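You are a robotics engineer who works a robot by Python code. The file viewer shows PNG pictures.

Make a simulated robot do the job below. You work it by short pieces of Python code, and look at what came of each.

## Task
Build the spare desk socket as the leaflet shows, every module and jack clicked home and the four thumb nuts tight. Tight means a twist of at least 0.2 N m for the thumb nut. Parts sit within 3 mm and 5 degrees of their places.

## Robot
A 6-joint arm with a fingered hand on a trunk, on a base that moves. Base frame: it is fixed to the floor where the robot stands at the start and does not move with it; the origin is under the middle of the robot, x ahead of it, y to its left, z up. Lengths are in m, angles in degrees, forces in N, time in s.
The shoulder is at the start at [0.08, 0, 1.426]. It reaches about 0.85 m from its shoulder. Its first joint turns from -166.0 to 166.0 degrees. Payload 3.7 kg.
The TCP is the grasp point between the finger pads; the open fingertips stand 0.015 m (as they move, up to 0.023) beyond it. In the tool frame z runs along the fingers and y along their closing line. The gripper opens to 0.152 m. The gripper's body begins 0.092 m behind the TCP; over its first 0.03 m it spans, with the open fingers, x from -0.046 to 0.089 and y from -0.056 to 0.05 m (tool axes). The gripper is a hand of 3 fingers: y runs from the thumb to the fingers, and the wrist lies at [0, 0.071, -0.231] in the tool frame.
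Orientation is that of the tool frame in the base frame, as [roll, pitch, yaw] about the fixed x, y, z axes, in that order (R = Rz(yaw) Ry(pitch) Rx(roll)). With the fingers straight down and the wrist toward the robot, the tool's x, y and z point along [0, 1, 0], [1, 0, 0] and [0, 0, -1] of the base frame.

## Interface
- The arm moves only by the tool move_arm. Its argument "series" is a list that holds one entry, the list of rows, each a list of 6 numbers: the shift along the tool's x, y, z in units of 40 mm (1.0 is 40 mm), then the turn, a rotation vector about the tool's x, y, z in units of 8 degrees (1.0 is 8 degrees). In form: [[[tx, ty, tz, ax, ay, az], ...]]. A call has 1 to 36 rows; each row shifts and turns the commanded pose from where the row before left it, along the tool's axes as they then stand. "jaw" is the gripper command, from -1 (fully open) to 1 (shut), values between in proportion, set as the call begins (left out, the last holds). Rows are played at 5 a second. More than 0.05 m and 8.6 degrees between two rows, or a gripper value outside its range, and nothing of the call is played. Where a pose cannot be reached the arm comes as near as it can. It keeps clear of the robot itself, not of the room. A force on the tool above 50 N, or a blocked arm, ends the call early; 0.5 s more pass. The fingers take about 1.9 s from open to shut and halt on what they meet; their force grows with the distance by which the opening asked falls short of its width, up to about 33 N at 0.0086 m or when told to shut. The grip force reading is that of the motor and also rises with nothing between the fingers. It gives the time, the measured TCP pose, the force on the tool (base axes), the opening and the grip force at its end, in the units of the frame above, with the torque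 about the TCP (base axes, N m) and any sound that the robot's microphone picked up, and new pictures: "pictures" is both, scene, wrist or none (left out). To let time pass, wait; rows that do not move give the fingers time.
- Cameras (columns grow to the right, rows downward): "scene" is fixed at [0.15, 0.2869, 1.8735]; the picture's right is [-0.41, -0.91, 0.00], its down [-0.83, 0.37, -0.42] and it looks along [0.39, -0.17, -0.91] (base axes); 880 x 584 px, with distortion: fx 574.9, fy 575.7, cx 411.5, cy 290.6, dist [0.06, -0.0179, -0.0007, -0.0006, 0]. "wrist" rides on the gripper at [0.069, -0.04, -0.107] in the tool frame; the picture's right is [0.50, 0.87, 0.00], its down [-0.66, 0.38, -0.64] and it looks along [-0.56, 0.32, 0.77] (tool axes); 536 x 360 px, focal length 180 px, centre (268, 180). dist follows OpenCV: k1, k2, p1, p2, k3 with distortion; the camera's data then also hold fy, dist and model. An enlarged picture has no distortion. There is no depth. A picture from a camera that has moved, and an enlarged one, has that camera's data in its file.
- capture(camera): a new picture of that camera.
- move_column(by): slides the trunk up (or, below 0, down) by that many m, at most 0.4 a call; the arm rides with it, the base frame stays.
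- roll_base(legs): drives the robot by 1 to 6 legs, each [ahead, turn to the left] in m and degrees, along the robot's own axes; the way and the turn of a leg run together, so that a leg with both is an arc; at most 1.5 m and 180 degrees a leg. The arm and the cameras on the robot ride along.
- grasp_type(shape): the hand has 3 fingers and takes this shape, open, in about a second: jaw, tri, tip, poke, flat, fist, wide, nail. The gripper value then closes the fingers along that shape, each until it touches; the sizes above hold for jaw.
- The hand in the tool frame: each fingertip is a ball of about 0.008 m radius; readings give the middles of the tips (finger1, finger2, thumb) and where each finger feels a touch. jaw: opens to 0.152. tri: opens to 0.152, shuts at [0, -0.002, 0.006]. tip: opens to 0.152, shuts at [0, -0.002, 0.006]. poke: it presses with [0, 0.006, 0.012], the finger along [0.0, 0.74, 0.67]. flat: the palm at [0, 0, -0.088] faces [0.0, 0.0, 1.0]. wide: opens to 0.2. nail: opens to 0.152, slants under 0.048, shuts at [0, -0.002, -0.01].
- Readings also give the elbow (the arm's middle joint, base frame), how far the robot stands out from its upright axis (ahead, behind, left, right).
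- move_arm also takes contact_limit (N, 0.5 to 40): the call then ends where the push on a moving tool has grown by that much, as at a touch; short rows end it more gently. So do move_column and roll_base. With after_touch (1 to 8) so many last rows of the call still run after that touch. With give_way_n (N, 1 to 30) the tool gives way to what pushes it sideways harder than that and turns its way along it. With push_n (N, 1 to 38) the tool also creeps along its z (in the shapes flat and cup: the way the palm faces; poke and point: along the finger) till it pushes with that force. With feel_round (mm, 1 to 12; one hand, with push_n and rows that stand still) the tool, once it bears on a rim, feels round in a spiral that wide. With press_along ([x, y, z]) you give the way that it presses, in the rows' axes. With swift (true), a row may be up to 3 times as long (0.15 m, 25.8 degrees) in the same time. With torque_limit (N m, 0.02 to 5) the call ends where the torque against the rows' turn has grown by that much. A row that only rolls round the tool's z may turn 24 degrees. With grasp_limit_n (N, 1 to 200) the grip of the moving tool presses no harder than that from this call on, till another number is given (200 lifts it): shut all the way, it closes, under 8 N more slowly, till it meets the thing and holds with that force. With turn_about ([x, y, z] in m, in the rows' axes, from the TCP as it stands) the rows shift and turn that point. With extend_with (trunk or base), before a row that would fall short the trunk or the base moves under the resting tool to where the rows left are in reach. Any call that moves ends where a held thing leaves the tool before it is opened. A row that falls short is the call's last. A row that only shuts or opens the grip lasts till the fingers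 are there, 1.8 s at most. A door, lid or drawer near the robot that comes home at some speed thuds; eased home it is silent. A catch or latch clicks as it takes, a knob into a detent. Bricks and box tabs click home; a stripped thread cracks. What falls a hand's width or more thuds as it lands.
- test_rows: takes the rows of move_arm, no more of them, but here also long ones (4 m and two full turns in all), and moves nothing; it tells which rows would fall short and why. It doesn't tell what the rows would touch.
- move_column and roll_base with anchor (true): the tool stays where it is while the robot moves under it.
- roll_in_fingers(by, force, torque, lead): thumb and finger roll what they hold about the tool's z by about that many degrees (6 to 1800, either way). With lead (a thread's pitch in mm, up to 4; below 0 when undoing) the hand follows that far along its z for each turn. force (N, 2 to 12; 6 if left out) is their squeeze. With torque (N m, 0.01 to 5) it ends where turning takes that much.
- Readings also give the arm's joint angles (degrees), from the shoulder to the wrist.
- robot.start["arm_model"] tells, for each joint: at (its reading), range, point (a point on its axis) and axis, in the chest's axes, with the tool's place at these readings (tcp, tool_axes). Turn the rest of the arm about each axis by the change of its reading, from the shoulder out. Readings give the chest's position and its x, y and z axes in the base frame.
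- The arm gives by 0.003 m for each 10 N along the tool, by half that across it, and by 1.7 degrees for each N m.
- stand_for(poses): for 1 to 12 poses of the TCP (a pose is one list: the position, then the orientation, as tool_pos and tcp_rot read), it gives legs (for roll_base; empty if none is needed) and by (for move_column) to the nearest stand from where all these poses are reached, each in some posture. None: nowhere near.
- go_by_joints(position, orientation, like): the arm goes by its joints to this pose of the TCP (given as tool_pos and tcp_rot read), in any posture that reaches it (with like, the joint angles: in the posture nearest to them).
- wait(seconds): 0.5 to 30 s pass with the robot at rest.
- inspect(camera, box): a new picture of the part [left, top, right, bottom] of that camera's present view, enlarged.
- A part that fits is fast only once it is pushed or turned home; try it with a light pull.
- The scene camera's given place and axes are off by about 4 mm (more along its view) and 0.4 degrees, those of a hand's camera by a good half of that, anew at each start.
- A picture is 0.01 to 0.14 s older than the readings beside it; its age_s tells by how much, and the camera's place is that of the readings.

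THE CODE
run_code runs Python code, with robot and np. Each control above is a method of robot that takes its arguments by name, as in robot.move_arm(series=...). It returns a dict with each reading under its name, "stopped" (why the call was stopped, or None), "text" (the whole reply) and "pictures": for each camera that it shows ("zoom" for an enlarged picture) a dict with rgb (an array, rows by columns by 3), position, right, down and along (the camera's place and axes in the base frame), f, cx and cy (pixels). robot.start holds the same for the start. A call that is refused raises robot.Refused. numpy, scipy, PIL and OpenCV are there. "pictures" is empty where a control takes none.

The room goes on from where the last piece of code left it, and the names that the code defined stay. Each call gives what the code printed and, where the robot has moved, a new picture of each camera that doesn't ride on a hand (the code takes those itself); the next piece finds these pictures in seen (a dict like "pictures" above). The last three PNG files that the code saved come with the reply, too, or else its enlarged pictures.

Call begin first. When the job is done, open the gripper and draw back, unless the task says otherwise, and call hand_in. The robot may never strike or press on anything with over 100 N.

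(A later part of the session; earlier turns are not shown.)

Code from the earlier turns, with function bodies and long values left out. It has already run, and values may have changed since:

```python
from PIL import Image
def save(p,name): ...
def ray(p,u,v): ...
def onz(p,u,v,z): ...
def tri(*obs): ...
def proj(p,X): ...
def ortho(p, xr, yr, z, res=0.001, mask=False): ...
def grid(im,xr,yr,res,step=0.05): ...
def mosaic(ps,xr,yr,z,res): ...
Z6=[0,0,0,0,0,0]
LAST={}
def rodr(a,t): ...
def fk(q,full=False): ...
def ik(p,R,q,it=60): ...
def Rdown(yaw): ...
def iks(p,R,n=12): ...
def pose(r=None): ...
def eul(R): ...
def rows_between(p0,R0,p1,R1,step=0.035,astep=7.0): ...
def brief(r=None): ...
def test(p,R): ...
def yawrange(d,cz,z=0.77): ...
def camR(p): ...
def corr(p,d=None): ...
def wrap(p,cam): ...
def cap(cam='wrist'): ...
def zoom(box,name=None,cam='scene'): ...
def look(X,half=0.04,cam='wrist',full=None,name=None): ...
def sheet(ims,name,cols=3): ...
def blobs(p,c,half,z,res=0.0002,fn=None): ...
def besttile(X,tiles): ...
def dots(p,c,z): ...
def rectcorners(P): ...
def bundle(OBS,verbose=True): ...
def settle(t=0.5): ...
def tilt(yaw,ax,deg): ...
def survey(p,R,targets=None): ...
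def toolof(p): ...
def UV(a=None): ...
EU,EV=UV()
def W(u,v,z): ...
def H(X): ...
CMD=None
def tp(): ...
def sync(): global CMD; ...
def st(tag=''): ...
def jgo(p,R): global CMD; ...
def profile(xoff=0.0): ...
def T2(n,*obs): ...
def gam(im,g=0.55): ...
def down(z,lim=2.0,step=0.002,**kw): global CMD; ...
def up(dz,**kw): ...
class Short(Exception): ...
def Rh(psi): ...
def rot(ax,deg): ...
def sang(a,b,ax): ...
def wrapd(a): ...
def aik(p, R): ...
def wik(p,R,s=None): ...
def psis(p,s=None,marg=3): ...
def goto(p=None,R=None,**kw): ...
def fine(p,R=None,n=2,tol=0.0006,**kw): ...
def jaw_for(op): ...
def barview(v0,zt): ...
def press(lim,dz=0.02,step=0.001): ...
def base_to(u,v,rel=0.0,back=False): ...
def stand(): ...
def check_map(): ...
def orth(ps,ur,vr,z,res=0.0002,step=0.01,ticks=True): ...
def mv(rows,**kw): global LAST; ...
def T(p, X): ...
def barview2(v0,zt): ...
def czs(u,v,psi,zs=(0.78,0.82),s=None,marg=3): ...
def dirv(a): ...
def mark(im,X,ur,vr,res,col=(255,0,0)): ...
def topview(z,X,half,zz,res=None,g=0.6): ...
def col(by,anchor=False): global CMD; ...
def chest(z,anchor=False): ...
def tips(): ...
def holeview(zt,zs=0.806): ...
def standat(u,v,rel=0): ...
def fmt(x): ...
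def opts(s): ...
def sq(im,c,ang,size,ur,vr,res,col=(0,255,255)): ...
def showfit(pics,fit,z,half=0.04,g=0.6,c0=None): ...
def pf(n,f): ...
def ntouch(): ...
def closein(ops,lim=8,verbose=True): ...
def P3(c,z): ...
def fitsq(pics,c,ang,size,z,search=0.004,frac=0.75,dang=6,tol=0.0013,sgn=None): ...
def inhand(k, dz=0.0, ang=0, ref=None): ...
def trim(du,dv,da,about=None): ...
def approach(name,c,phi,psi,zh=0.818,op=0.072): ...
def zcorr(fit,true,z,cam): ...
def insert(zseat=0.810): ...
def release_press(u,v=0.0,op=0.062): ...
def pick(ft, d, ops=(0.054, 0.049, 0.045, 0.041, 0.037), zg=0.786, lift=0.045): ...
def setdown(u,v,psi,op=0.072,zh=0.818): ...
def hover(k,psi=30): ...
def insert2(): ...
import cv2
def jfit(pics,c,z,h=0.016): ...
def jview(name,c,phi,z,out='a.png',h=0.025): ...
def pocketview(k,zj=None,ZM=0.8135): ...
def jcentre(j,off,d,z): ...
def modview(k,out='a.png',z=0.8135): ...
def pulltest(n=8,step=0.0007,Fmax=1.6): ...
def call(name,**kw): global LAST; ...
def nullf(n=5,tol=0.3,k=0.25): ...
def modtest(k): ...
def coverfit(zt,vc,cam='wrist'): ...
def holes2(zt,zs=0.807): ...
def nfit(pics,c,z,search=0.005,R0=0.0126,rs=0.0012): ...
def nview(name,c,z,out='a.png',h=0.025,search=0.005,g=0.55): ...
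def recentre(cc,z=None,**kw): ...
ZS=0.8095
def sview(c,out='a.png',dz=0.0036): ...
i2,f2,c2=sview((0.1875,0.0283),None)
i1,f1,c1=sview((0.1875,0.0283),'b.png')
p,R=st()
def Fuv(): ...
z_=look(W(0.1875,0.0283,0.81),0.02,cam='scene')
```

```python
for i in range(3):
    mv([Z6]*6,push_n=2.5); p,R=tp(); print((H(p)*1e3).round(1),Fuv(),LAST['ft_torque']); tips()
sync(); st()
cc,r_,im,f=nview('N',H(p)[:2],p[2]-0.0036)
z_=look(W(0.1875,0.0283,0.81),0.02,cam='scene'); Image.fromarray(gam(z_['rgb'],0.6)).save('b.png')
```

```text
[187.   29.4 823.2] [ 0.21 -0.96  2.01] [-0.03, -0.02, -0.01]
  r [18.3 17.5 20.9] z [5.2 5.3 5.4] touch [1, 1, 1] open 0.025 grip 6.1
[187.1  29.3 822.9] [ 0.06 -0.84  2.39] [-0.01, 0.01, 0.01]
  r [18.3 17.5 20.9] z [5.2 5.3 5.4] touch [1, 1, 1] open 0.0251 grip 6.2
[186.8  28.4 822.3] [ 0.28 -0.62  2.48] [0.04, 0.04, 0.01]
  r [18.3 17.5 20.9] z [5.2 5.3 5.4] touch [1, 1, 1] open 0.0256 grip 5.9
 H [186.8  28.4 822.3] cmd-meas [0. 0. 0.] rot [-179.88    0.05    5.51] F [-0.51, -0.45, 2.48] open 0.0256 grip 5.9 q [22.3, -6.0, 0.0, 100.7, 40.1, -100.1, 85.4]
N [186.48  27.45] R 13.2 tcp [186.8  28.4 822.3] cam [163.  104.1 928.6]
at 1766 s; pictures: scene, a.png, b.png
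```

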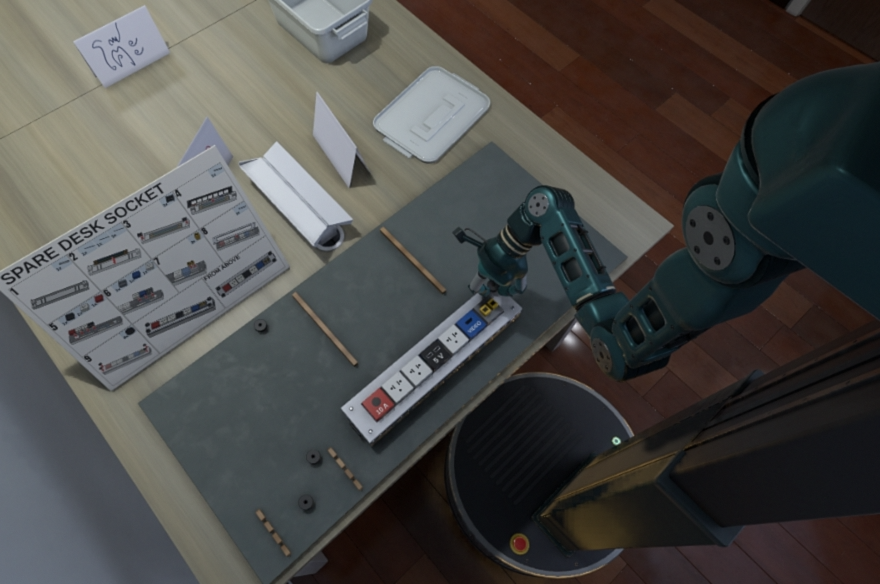

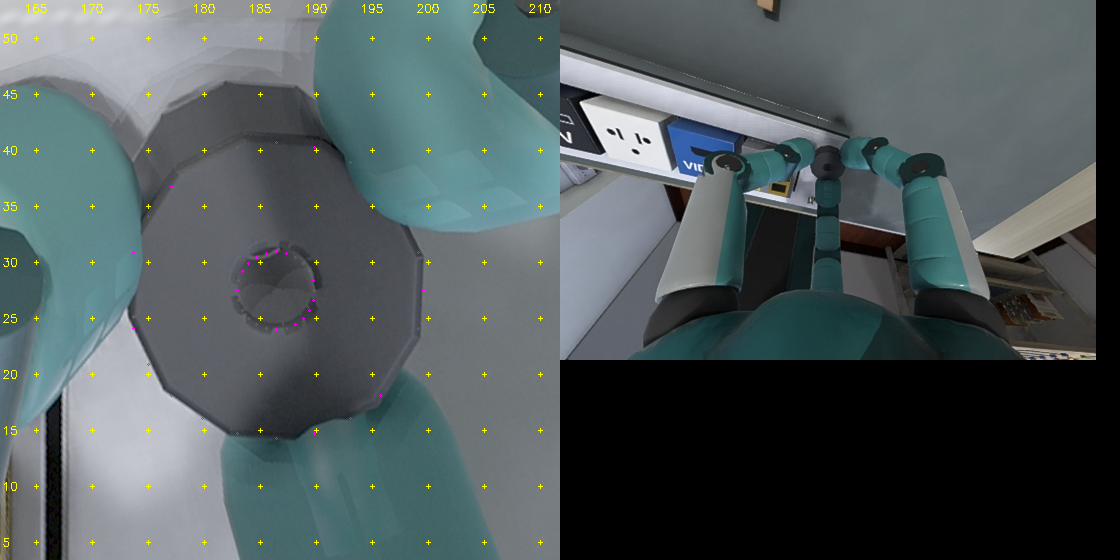

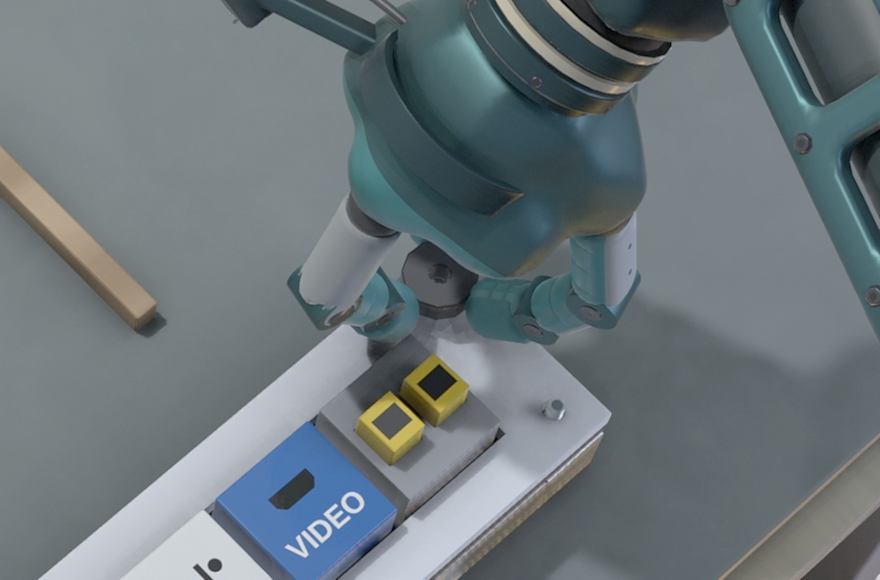

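```python
def psi_now():
    p,R=tp(); y=R[:,1]; return (np.degrees(np.arctan2(y@EV,y@EU))+90+180)%360-180
print(psi_now())
for i in range(2):
    mv([[0,0,0,0,0,23/8/4]]*4+[Z6]*3,push_n=2.5); p,R=tp(); print(round(psi_now(),1),(H(p)*1e3).round(1),Fuv(),LAST['ft_torque']); tips()
sync()
cc,r_,im,f=nview('N',H(p)[:2],p[2]-0.0036)
s=cap('scene'); z_=look(W(0.1875,0.0,0.81),0.04,cam='scene')
sheet([gam(orth([z_],(0.165,0.21),(-0.04,0.05),zz,0.00015,step=0.005),0.6) for zz in (0.8095,0.8195)],'b.png',2)
```

```text
78.07569888497801
55.1 [186.6  28.  821. ] [ 1.41 -2.94  2.5 ] [-0.03, -0.02, 0.04]
  r [18.3 18.8 20.9] z [5.2 5.2 5.4] touch [1, 1, 1] open 0.0252 grip 6.2
32.3 [187.4  28.  820.8] [-0.4  -2.79  2.82] [0.01, 0.03, 0.09]
  r [18.3 18.8 20.9] z [5.2 5.2 5.4] touch [1, 1, 1] open 0.0255 grip 5.7
N [185.69  26.6 ] R 13.1 tcp [187.4  28.  820.8] cam [225.3  98.4 926.7]
at 1770 s; pictures: scene, a.png, b.png
```

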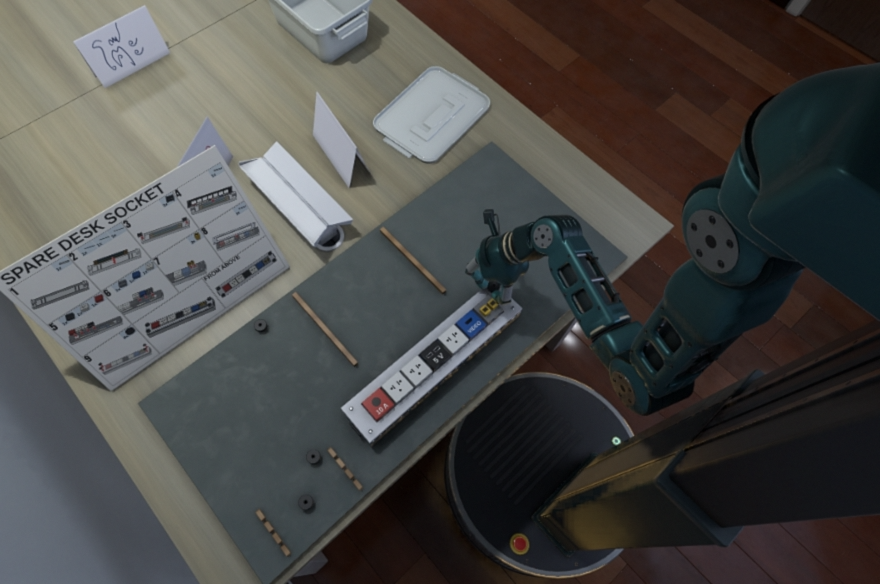

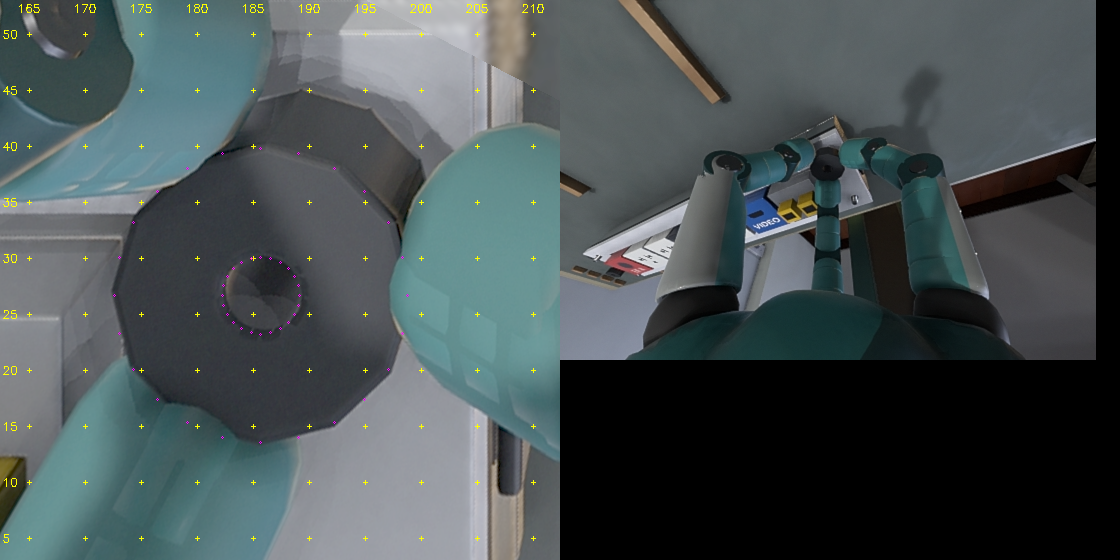

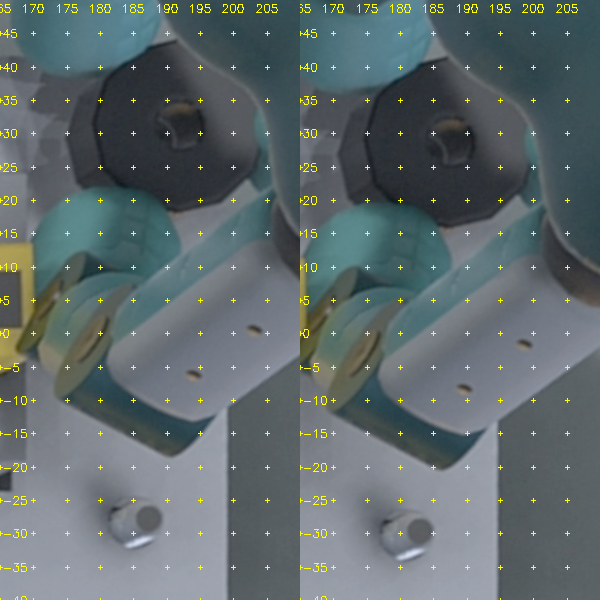

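```python
up(0.0008); nullf(4,0.6,0.3); z0=pulltest(5,0.0006,1.2); goto(np.r_[CMD[0][:2],z0+0.0002]); settle(); print(Fuv(),LAST['ft_torque']); st(); tips()
```

```text
force uv [ 0.09 -3.17] 1.24
force uv [-0.89 -2.19] 0.62
force uv [-0.13 -0.88] -0.2
force uv [-0.67 -0.86] 0.01
[(np.float64(0.6), -2.19)]
[-0.02 -0.23 -0.64] [0.0, 0.01, 0.03]
 H [186.3  26.9 820.1] cmd-meas [ 0.6 -0.6  1.7] rot [179.95   0.25 -40.3 ] F [-0.23, -0.05, -0.64] open 0.0254 grip 5.8 q [18.8, -14.8, 0.0, 108.4, 32.1, -69.1, 124.4]
  r [18.3 17.4 19.8] z [5.2 4.4 5.4] touch [1, 1, 1] open 0.0254 grip 5.8
at 1781 s; pictures: scene
```

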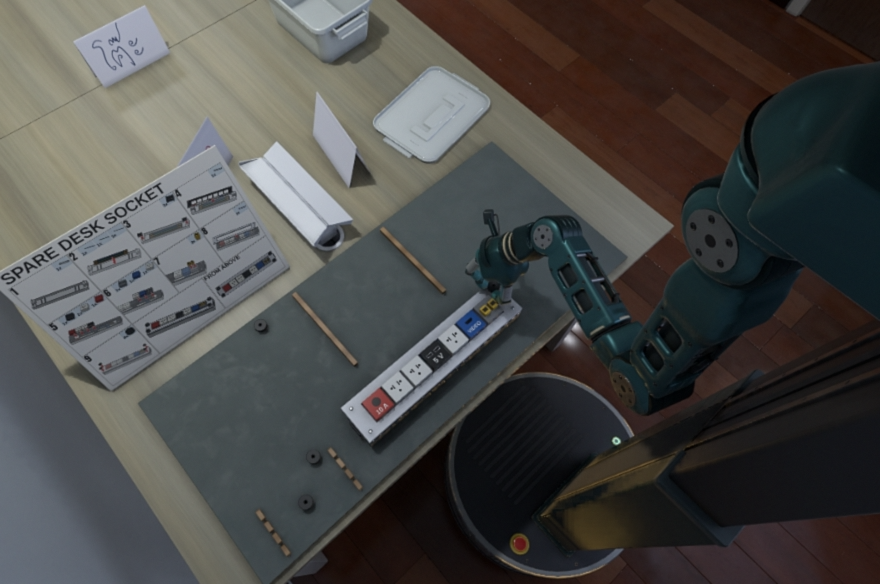

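```python
OPN=jaw_for(0.032)
mv([Z6]*2,jaw=1,grasp_limit_n=2); mv([Z6]*3,jaw=OPN); tips()
goto(None,Rh(55),astep=5)
r=down(0.813,1.0,0.0005); settle(); st(); print(LAST['touch'],Fuv())
up(0.0007); settle(); print(Fuv()); tips()
cc,r_,im,f=nview('N',H(CMD[0])[:2],0.8190,'b.png')
PN=CMD[0].copy()
def turn(deg,n,tail=2,**kw):
    global CMD
    r=mv([[0,0,0,0,0,deg/8/n]]*n+[Z6]*tail,**kw)
    if not r['stopped']: CMD=(CMD[0],CMD[1]@rot(np.array([0,0,1.]),deg))
    return r
def stroke(hi,lo,grip=5,tl=0.12,verbose=True):
    global CMD
    goto(PN,Rh(hi),astep=8,tail=1)
    mv([Z6]*4,jaw=1,grasp_limit_n=grip); F0=Fuv(); t0=LAST['ft_torque'][2]; nt=ntouch(); op=LAST['opening']
    r=turn(hi-lo,5,3,torque_limit=tl); F1=Fuv() if 'mean force' in LAST else None; t1=LAST['ft_torque'][2]
    ps=psi_now(); stp=r['stopped']
    if verbose: print('touch',nt,'op',op,'F',F0,F1,'tz',t0,t1,'psi',round(ps,1),stp or '')
    if stp: CMD=(PN.copy(),Rh(ps)); return stp
    mv([Z6]*3,jaw=OPN)
    return None
for i in range(3):
    if stroke(78,32): break
cc,r_,im,f=nview('N',H(CMD[0])[:2],0.8190)
```

```text
r [22.7 20.2 24.5] z [7.2 5.1 6.5] touch [0, 1, 0] open 0.0316 grip 0.1
stop: stopped in row 10: the force on the tool changed by as much as was asked; the commanded pose now lies on the row's line, as far along as the tool got
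 H [185.7  27.1 818.1] cmd-meas [ 0.  0. -0.] rot [179.85  -0.04 -17.82] F [0.05, -0.03, 0.43] open 0.0339 grip 0.1 q [21.8, -11.2, 0.0, 104.4, 38.8, -83.5, 102.6]
Traceback (most recent call last):
  File "code183", line 4, in <module>
    r=down(0.813,1.0,0.0005); settle(); st(); print(LAST['touch'],Fuv())
                                                    ~~~~^^^^^^^^^
KeyError: 'touch'
at 1788 s; pictures: scene
```

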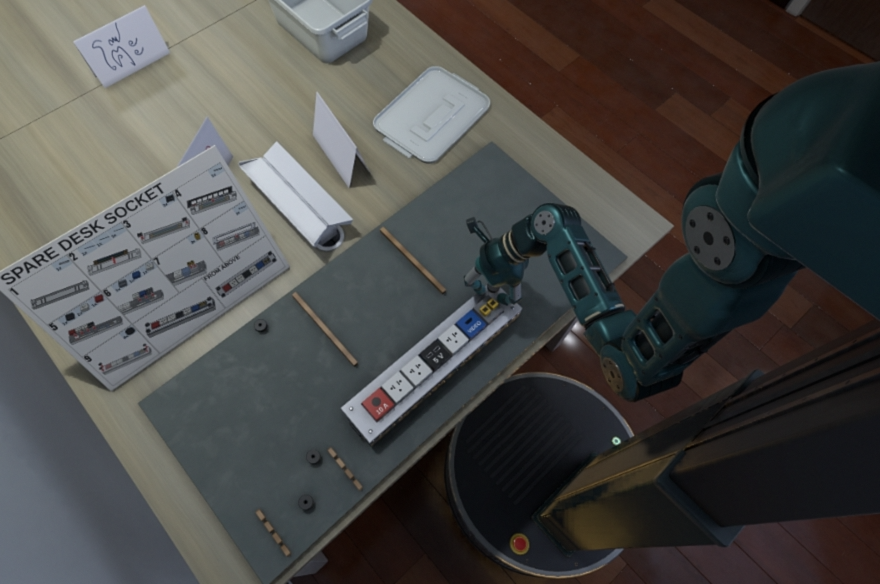

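```python
up(0.0007); settle(); print(Fuv()); tips()
cc,r_,im,f=nview('N',H(CMD[0])[:2],0.8190,'b.png')
PN=CMD[0].copy()
def turn(deg,n,tail=2,**kw):
    global CMD
    r=mv([[0,0,0,0,0,deg/8/n]]*n+[Z6]*tail,**kw)
    if not r['stopped']: CMD=(CMD[0],CMD[1]@rot(np.array([0,0,1.]),deg))
    return r
def stroke(hi,lo,grip=5,tl=0.12,verbose=True):
    global CMD
    goto(PN,Rh(hi),astep=8,tail=1); a=ntouch()
    mv([Z6]*4,jaw=1,grasp_limit_n=grip); F0=Fuv(); t0=LAST['ft_torque'][2]; nt=ntouch(); op=LAST['opening']
    r=turn(hi-lo,5,3,torque_limit=tl); F1=Fuv() if 'mean force' in LAST else None; t1=LAST['ft_torque'][2]
    ps=psi_now(); stp=r['stopped']
    if stp: 
        print('touch',a,nt,'op',op,'F',F0,F1,'tz',t0,t1,'psi',round(ps,1),stp)
        CMD=(PN.copy(),Rh(ps)); return stp
    mv([Z6]*3,jaw=OPN)
    if verbose: print('touch',a,nt,ntouch(),'op',op,'F',F0,F1,'tz',t0,t1,'psi',round(ps,1))
    return None
for i in range(3):
    if stroke(79,41): break
cc,r_,im,f=nview('N',H(CMD[0])[:2],0.8190)
```

```text
[ 0.51 -0.53  0.1 ]
  r [24.2 25.3 25.3] z [5.8 4.9 6.5] touch [0, 0, 0] open 0.0338 grip 0.0
N [187.32  28.26] R 12.9 tcp [187.   26.8 817.7] cam [194.5 105.7 924.1]
touch 0 3 0 op 0.0222 F [-0.14  0.16  0.02] [-3.21  1.19  0.11] tz 0.05 0.05 psi 40.9
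touch 0 3 0 op 0.022 F [0.08 0.06 0.57] [-0.4   0.33 -0.17] tz -0.01 0.04 psi 41.1
touch 0 3 0 op 0.0224 F [0.29 0.57 0.1 ] [-1.33  0.51  0.21] tz 0.02 0.05 psi 41.1
N [187.17  28.11] R 12.9 tcp [186.9  27.  818.5] cam [213.1 101.4 925.2]
at 1807 s; pictures: scene, b.png, a.png
```

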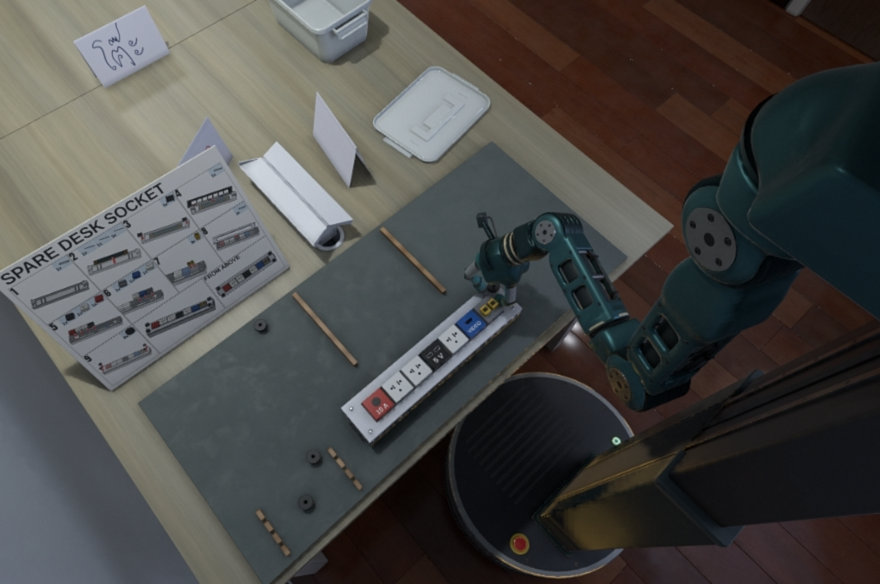

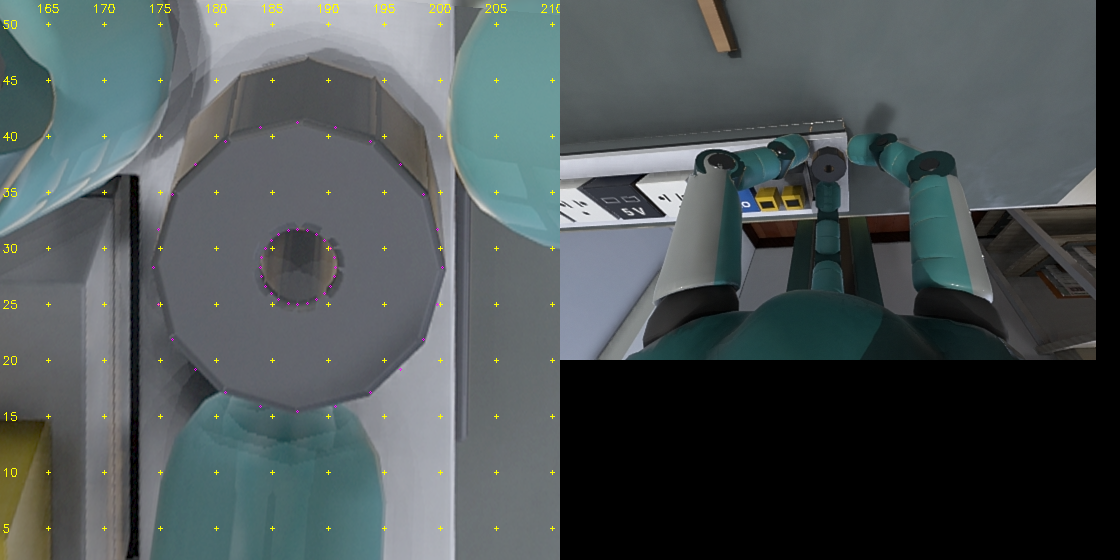

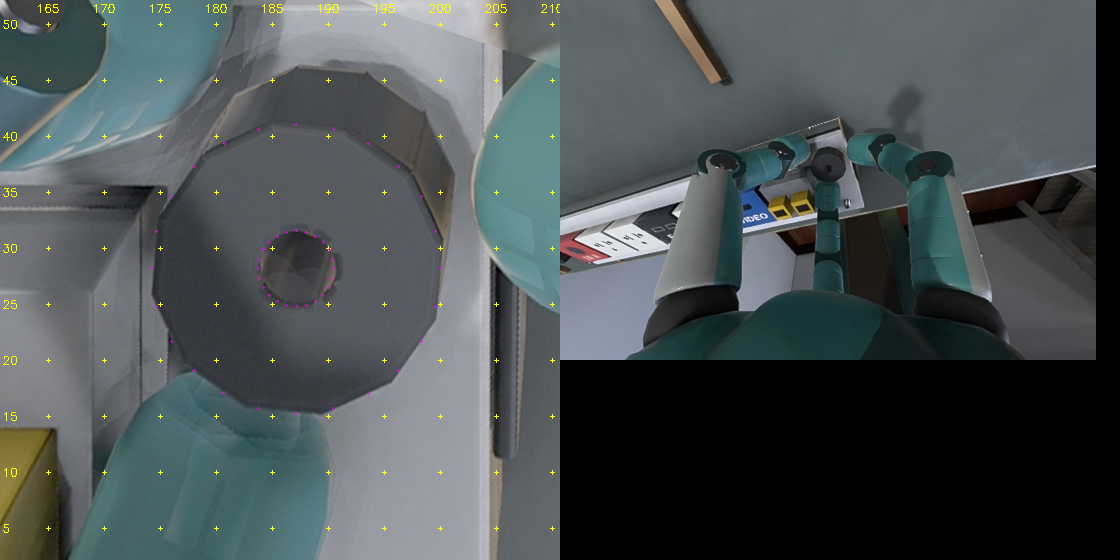

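```python
PN=PN+EV*0.001
def stroke(hi,lo,grip=5,tl=0.10,adapt=True):
    global CMD,PN
    goto(PN,Rh(hi),astep=8,tail=1); a=ntouch()
    mv([Z6]*4,jaw=1,grasp_limit_n=grip); F0=Fuv(); t0=LAST['ft_torque'][2]; nt=ntouch(); op=LAST['opening']
    n=int(np.ceil((hi-lo)/8)); r=turn(hi-lo,n,3,torque_limit=tl); F1=Fuv() if 'mean force' in LAST else None; t1=LAST['ft_torque'][2]
    ps=psi_now(); stp=r['stopped']
    if stp: 
        print('touch',a,nt,'op',op,'F',F0,F1,'tz',t0,t1,'psi',round(ps,1),stp)
        CMD=(PN.copy(),Rh(ps)); return stp
    mv([Z6]*3,jaw=OPN)
    print(a,nt,ntouch(),op,F1,t1,end=' | ')
    if adapt and F1 is not None:
        an=np.radians(90+(hi-lo)/2); d=-(F1[:2]-F0[:2]); e=np.array([[np.cos(an),-np.sin(an)],[np.sin(an),np.cos(an)]])@d*0.15
        e=np.clip(e,-0.3,0.3); PN=PN+(EU*e[0]+EV*e[1])*1e-3
    return None
NS=3
for i in range(12):
    NS+=1
    if stroke(79,41): break
print(); print(NS,H(PN))
cc,r_,im,f=nview('N',H(CMD[0])[:2],0.8190)
```

```text
0 3 0 0.0192 [-0.67  0.41  0.57] 0.04 | 0 3 0 0.0217 [ 0.27 -0.33 -0.09] 0.03 | 0 3 0 0.0216 [-0.36  0.41 -0.31] 0.05 | 0 3 0 0.0226 [-0.06  0.52 -0.11] 0.0 | 0 3 0 0.0235 [-0.19 -0.22 -0.07] 0.0 | 0 3 0 0.0218 [ 1.23  0.1  -0.08] 0.03 | 0 3 0 0.0211 [ 0.14 -0.49  0.  ] 0.02 | 0 3 0 0.0228 [-0.38  0.08  0.24] -0.01 | 0 3 0 0.0216 [ 0.63  0.43 -0.09] 0.03 | 0 3 0 0.0213 [1.92 1.67 0.34] 0.03 | 0 3 0 0.0221 [ 0.16  0.2  -0.22] 0.09 | 0 3 0 0.0202 [-0.79 -0.36  0.11] 0.03 | 
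15 [0.18617886 0.02826323 0.81875335]
N [186.84  29.02] R 12.7 tcp [187.4  28.3 818.2] cam [213.4 102.9 924.8]
at 1884 s; pictures: scene, a.png
```

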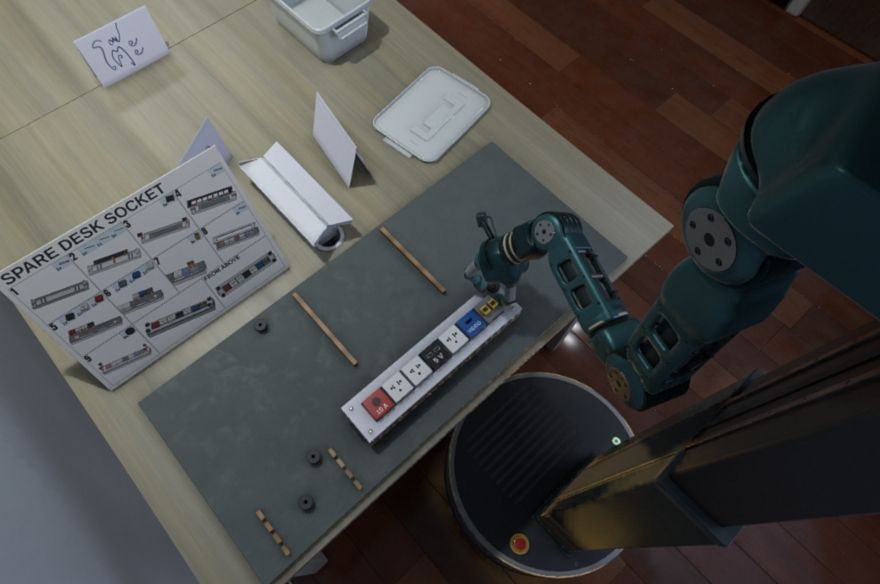

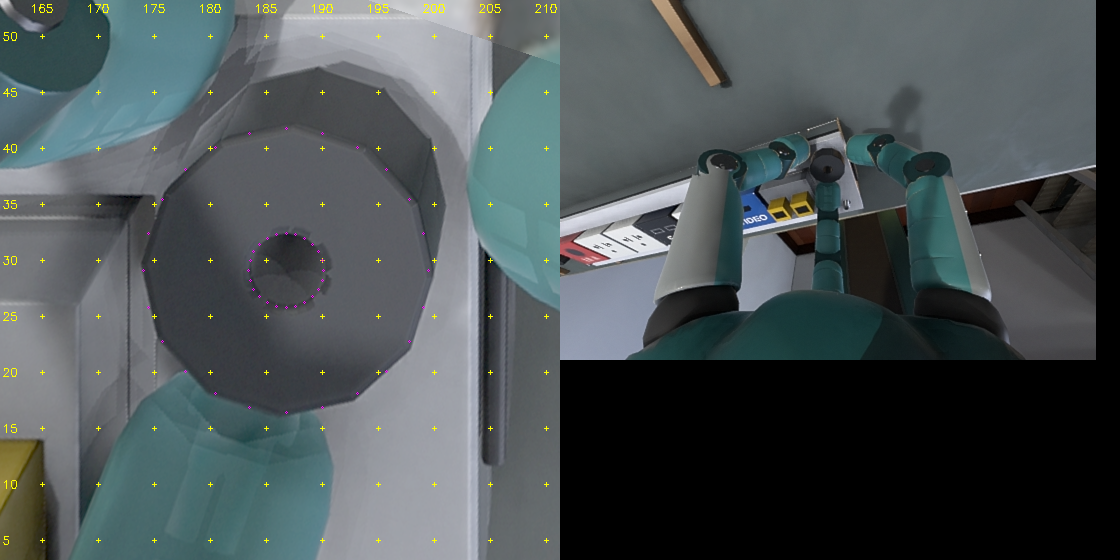

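```python
for i in range(22):
    NS+=1
    if stroke(80,41): break
print(); print(NS,H(PN))
cc,r_,im,f=nview('N',H(CMD[0])[:2],0.8190)
```

```text
0 3 0 0.0203 [-0.57  0.03  0.15] 0.0 | 0 3 0 0.0198 [-0.59  0.65  0.25] 0.03 | 0 3 0 0.0217 [1.4  1.65 0.  ] 0.02 | 0 3 0 0.0208 [-0.27  0.04  0.21] 0.03 | 0 3 0 0.0202 [-1.38 -0.71 -0.04] 0.02 | 0 3 0 0.0199 [-1.99  0.58  0.52] 0.02 | 0 3 0 0.0196 [-3.94 -0.26  0.22] 0.03 | 0 3 0 0.0196 [-0.44  0.68 -0.15] 0.02 | 1 3 0 0.0188 [ 0.88  2.24 -0.02] 0.0 | 0 3 0 0.0211 [-0.32  0.24  0.27] 0.0 | 0 3 0 0.0214 [-0.09  0.33 -0.06] 0.01 | 0 3 0 0.021 [-1.01  1.41  0.24] 0.02 | 0 3 0 0.0199 [-0.63  0.27  0.17] 0.02 | 0 3 0 0.0227 [-0.26  0.66  0.21] 0.05 | 0 3 0 0.02 [-1.78  1.37 -0.2 ] 0.03 | 0 3 0 0.0234 [ 0.06 -0.14  0.3 ] 0.04 | 0 3 0 0.0218 [ 0.31 -1.48  0.64] 0.04 | 0 3 0 0.0208 [-0.09  0.3   0.63] -0.01 | 0 3 0 0.0213 [-0.45 -0.43  0.25] 0.04 | 0 3 0 0.0222 [ 0.05  0.42 -0.52] 0.05 | 0 3 0 0.021 [ 0.55 -0.45  0.18] -0.01 | 0 3 0 0.0203 [-0.32 -0.33 -0.15] 0.03 | 
37 [0.18671898 0.02935303 0.81875335]
N [186.44  31.05] R 12.4 tcp [186.9  28.5 817.9] cam [213.  103.5 924.2]
at 2025 s; pictures: scene, a.png
```

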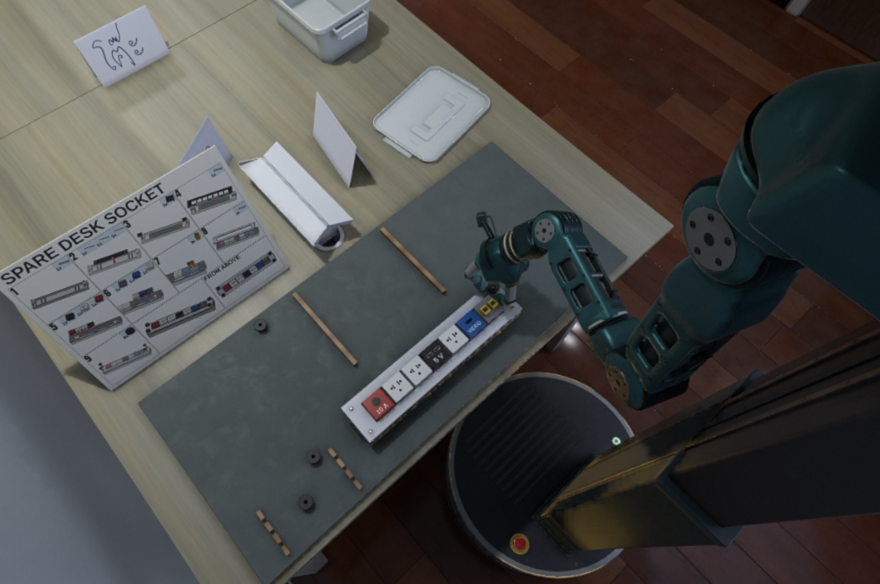

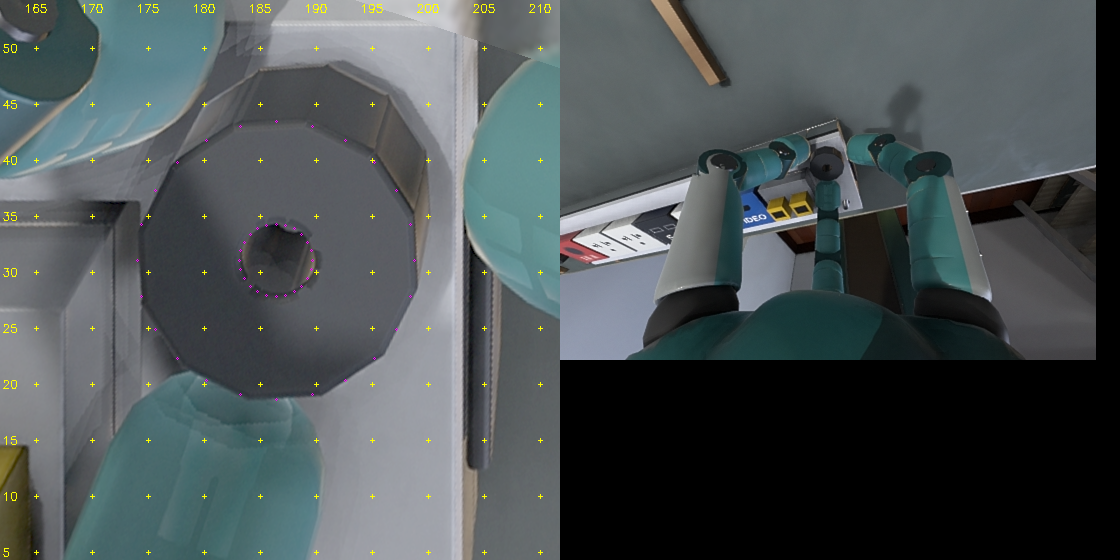

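```python
for i in range(34):
    NS+=1
    if stroke(80,41,grip=5): break
print(); print(NS,H(PN)); settle(); print(Fuv(),LAST['ft_torque']); tips()
cc,r_,im,f=nview('N',H(CMD[0])[:2],0.8135)
```

```text
0 3 0 0.0197 [-1.86 -1.54 -0.18] 0.01 | 1 3 0 0.0188 [-1.97  1.35 -0.05] 0.09 | touch 0 3 op 0.0216 F [-0.12  0.11  0.15] None tz 0.0 0.09 psi 41.5 stopped in row 6: the torque grew by the amount asked; the commanded pose is now the measured one

40 [0.18661737 0.02976579 0.81875335]
[ 0.12 -0.18  0.11] [0.04, -0.01, 0.14]
  r [18.7 18.8 18.2] z [7.  6.1 6.1] touch [1, 1, 1] open 0.0211 grip 5.0
N [185.82  26.42] R 12.9 tcp [187.7  28.3 817.2] cam [213.4 103.3 923.6]
at 2044 s; pictures: scene, a.png
```

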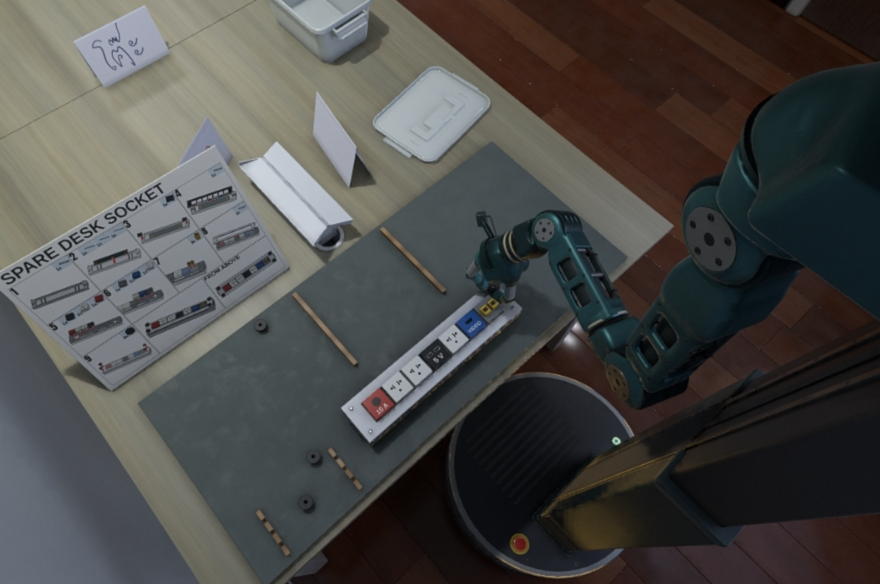

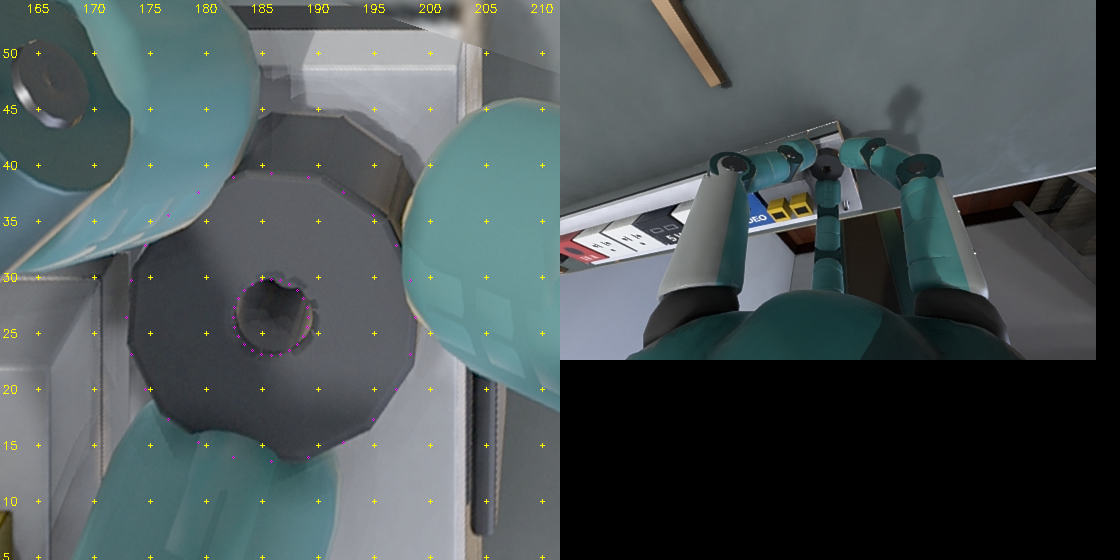

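```python
def tz(n=4):
    v=[]
    for i in range(n):
        settle(0.5); v.append(LAST['ft_torque'][2])
    return float(np.mean(v))
mv([Z6]*3,jaw=OPN); goto(PN,Rh(78),astep=6); T0=tz(8); print('zero',T0)
mv([Z6]*4,jaw=1,grasp_limit_n=6); mv([Z6]*3,jaw=1,grasp_limit_n=18); print('gripped',round(tz()-T0,3),Fuv()); tips()
for i in range(12):
    turn(1.5,2,1); t=tz(3)-T0; print(round(psi_now(),1),round(t,3),Fuv(),LAST['opening'])
    if t>0.24: break
cc,r_,im,f=nview('N',H(CMD[0])[:2],0.8165)
```

```text
zero 4.336808689942018e-19
gripped 0.022 [ 0.35 -1.38  0.12]
  r [14.5 15.3 16.2] z [5.5 5.4 5.7] touch [1, 1, 1] open 0.0187 grip 17.8
76.9 0.05 [ 2.35 -2.84  0.1 ] 0.0186
75.3 0.083 [ 2.51 -2.88 -0.06] 0.0186
73.6 0.12 [ 1.8  -2.85 -0.06] 0.0186
72.3 0.1 [-0.11 -1.33 -0.33] 0.0182
70.6 0.143 [ 0.11 -3.33 -0.27] 0.0182
69.2 0.12 [ 0.66 -2.62 -0.01] 0.0188
67.6 0.12 [ 0.11 -1.5  -2.41] 0.0184
66.2 0.147 [ 0.93 -1.62  0.  ] 0.0182
64.5 0.123 [-1.12 -2.39  0.01] 0.0182
63.1 0.15 [ 0.64 -3.42 -0.04] 0.0182
61.4 0.147 [ 0.32 -3.92 -0.09] 0.0181
60.2 0.147 [ 0.75 -2.69 -0.12] 0.0181
N [186.87  30.47] R 12.7 tcp [188.3  30.1 817.7] cam [188.6 109.6 923.9]
at 2086 s; pictures: scene, a.png
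```

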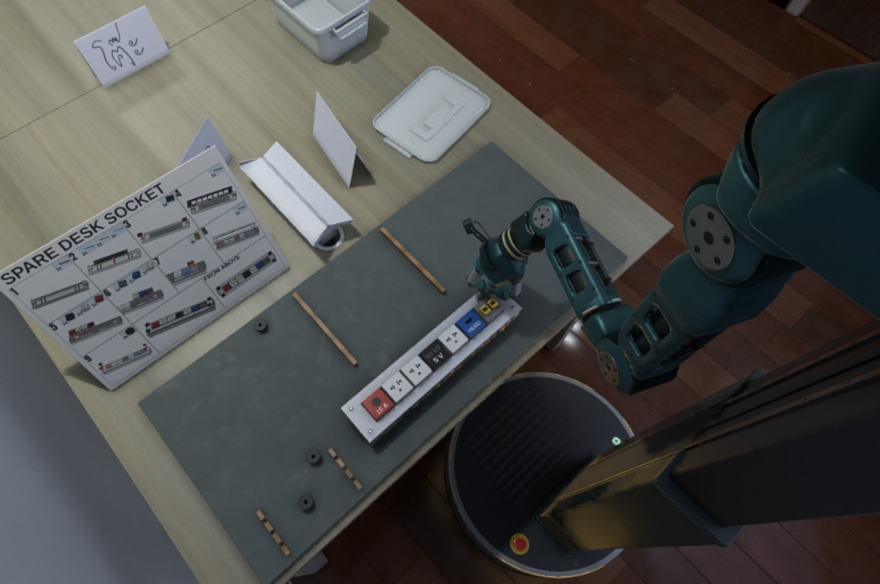

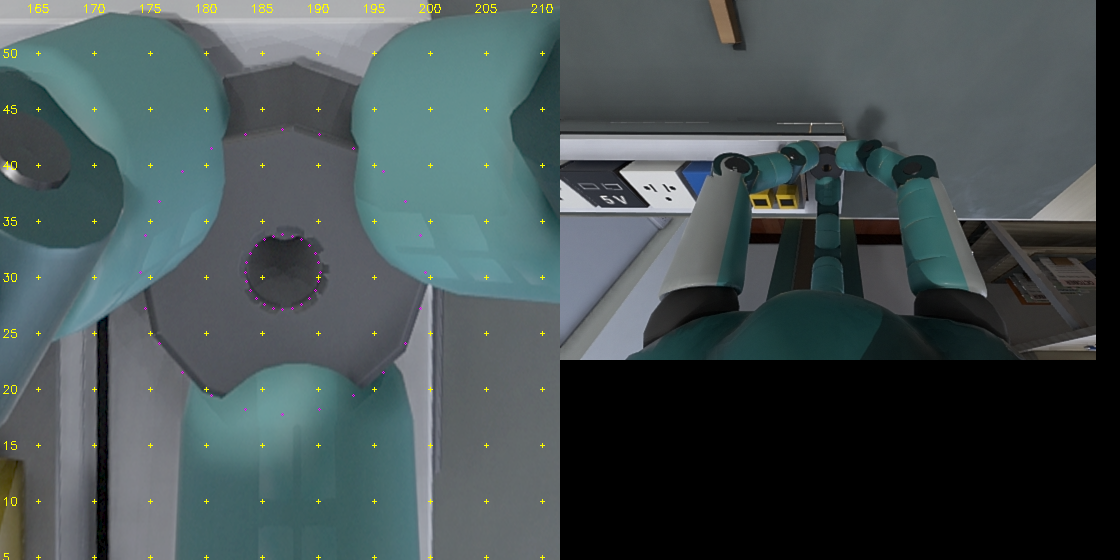

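```python
def phase(f,zz,cc,z):
    res=0.0001;h=0.017;ur=(cc[0]-h,cc[0]+h);vr=(cc[1]-h,cc[1]+h)
    rgb=orth([zz,f],ur,vr,z,res,ticks=False).astype(np.float32); im=cv2.GaussianBlur(np.sqrt(rgb).mean(2),(0,0),1.2)
    teal=cv2.dilate(((rgb[...,1]-rgb[...,0])>0.12*rgb[...,1]+3).astype(np.uint8),np.ones((9,9),np.uint8))
    gx=cv2.Sobel(im,cv2.CV_32F,1,0);gy=-cv2.Sobel(im,cv2.CV_32F,0,1)
    Y,X=np.mgrid[:im.shape[0],:im.shape[1]];rr=np.hypot(X-170,Y-170)*res
    m=(rr>0.0118)&(rr<0.0137)&(teal==0); g=np.hypot(gx,gy)[m]; a=np.arctan2(gy,gx)[m]
    rad=np.abs(np.cos(a-np.arctan2(170-Y,X-170)[m]))>0.9
    c=(np.minimum(g,np.percentile(g,95))**2*rad*np.exp(12j*a)).sum(); return np.degrees(np.angle(c))/12
def nphase(z=0.8165):
    f=cap(); c=H(CMD[0])[:2]; zz=look(P3(c,z),0.024,full=f); cc,r=nfit([zz,f],c,z,0.003,0.0127,0.0005); return round(phase(f,zz,cc,z),1)
trim(0.1,-0.7,0); PN=CMD[0].copy()
print('phase',nphase())
for i in range(6):
    turn(3,3,1); t=tz(3)-T0; print(round(psi_now(),1),round(t,3),Fuv(),LAST['opening'],'phase',nphase())
    if t>0.25: break
cc,r_,im,f=nview('N',H(CMD[0])[:2],0.8165)
```

```text
phase 11.2
57.2 0.13 [ 0.02 -0.18  0.13] 0.0185 phase 9.0
53.9 0.123 [ 0.45 -0.88  0.15] 0.018 phase 5.6
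51.1 0.167 [-1.48 -1.55  0.38] 0.0184 phase 3.5
48.4 0.137 [ 0.36 -0.62  0.3 ] 0.0184 phase 0.5
45.1 0.18 [-0.98 -2.22  0.16] 0.0186 phase -2.6
42.4 0.18 [ 0.49 -0.77 -0.25] 0.0187 phase -4.1
N [187.72  31.12] R 12.6 tcp [188.8  29.9 817.3] cam [212.9 105.5 923.7]
at 2104 s; pictures: scene, a.png
```

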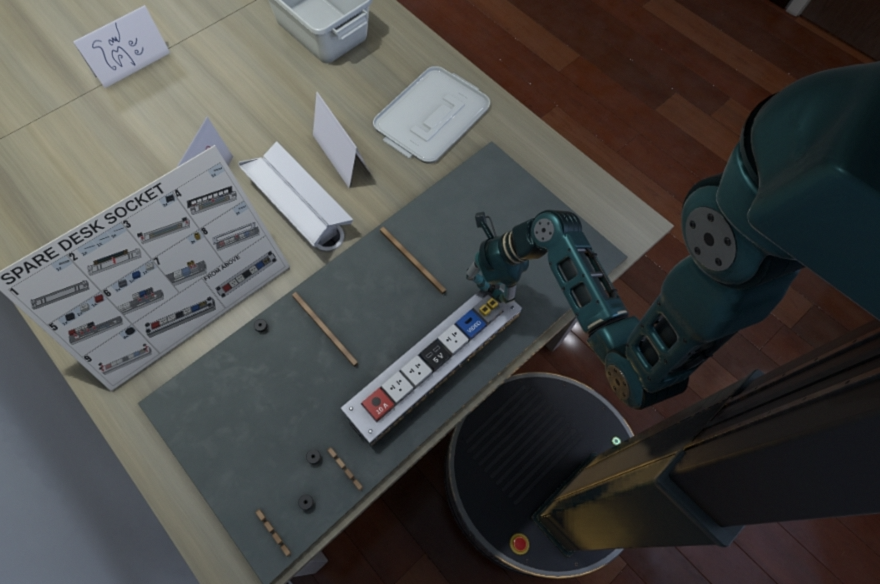

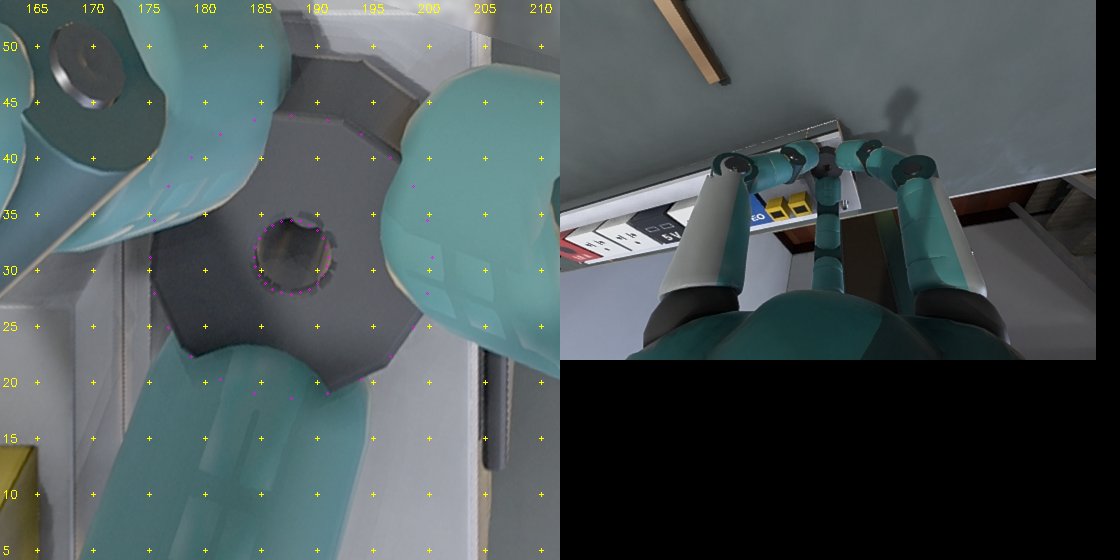

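```python
def tighten(hi,lo,target=0.27,grip=18,step=4.5,maxs=4,T0=0.0):
    global PN
    hist=[]
    for s_ in range(maxs):
        mv([Z6]*2,jaw=1,grasp_limit_n=4); mv([Z6]*3,jaw=OPN); goto(PN,Rh(hi),astep=6); z0=tz(4); ph0=nphase()
        mv([Z6]*4,jaw=1,grasp_limit_n=6); mv([Z6]*3,jaw=1,grasp_limit_n=grip)
        n=int((hi-lo)//step); ts=[]; done=False
        for i in range(n):
            turn(step,3,1); t=tz(3)-T0; ts.append(round(t,3)); F=Fuv()
            if np.hypot(*F[:2])>1.5:
                d=np.clip(F[:2]*0.15,-0.4,0.4); trim(d[0],d[1],0); PN=CMD[0].copy()
            if t>target-0.01:
                t=tz(8)-T0; ts.append(('chk',round(t,3)))
                if t>target-0.012: done=True; break
        print('zero',round(z0,3),'psi',round(psi_now(),1),'phase',ph0,nphase(),ts,Fuv(),LAST['opening'])
        if done: return True
    return False
tighten(79,41,maxs=2)
```

```text
zero -0.015 psi 43.5 phase -4.3 1.6 [0.143, 0.193, 0.163, 0.213, 0.207, 0.207, 0.207, 0.213] [ 0.49 -0.41  0.31] 0.0213
zero 0.005 psi 47.9 phase 1.5 12.0 [0.137, 0.21, 0.213, 0.25, 0.25, 0.277, ('chk', 0.246), 0.293, ('chk', 0.285)] [-0.32 -0.64 -0.49] 0.0204
at 2177 s; pictures: scene, 3360_zoom.png, 3370_zoom.png, 3420_zoom.png
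```

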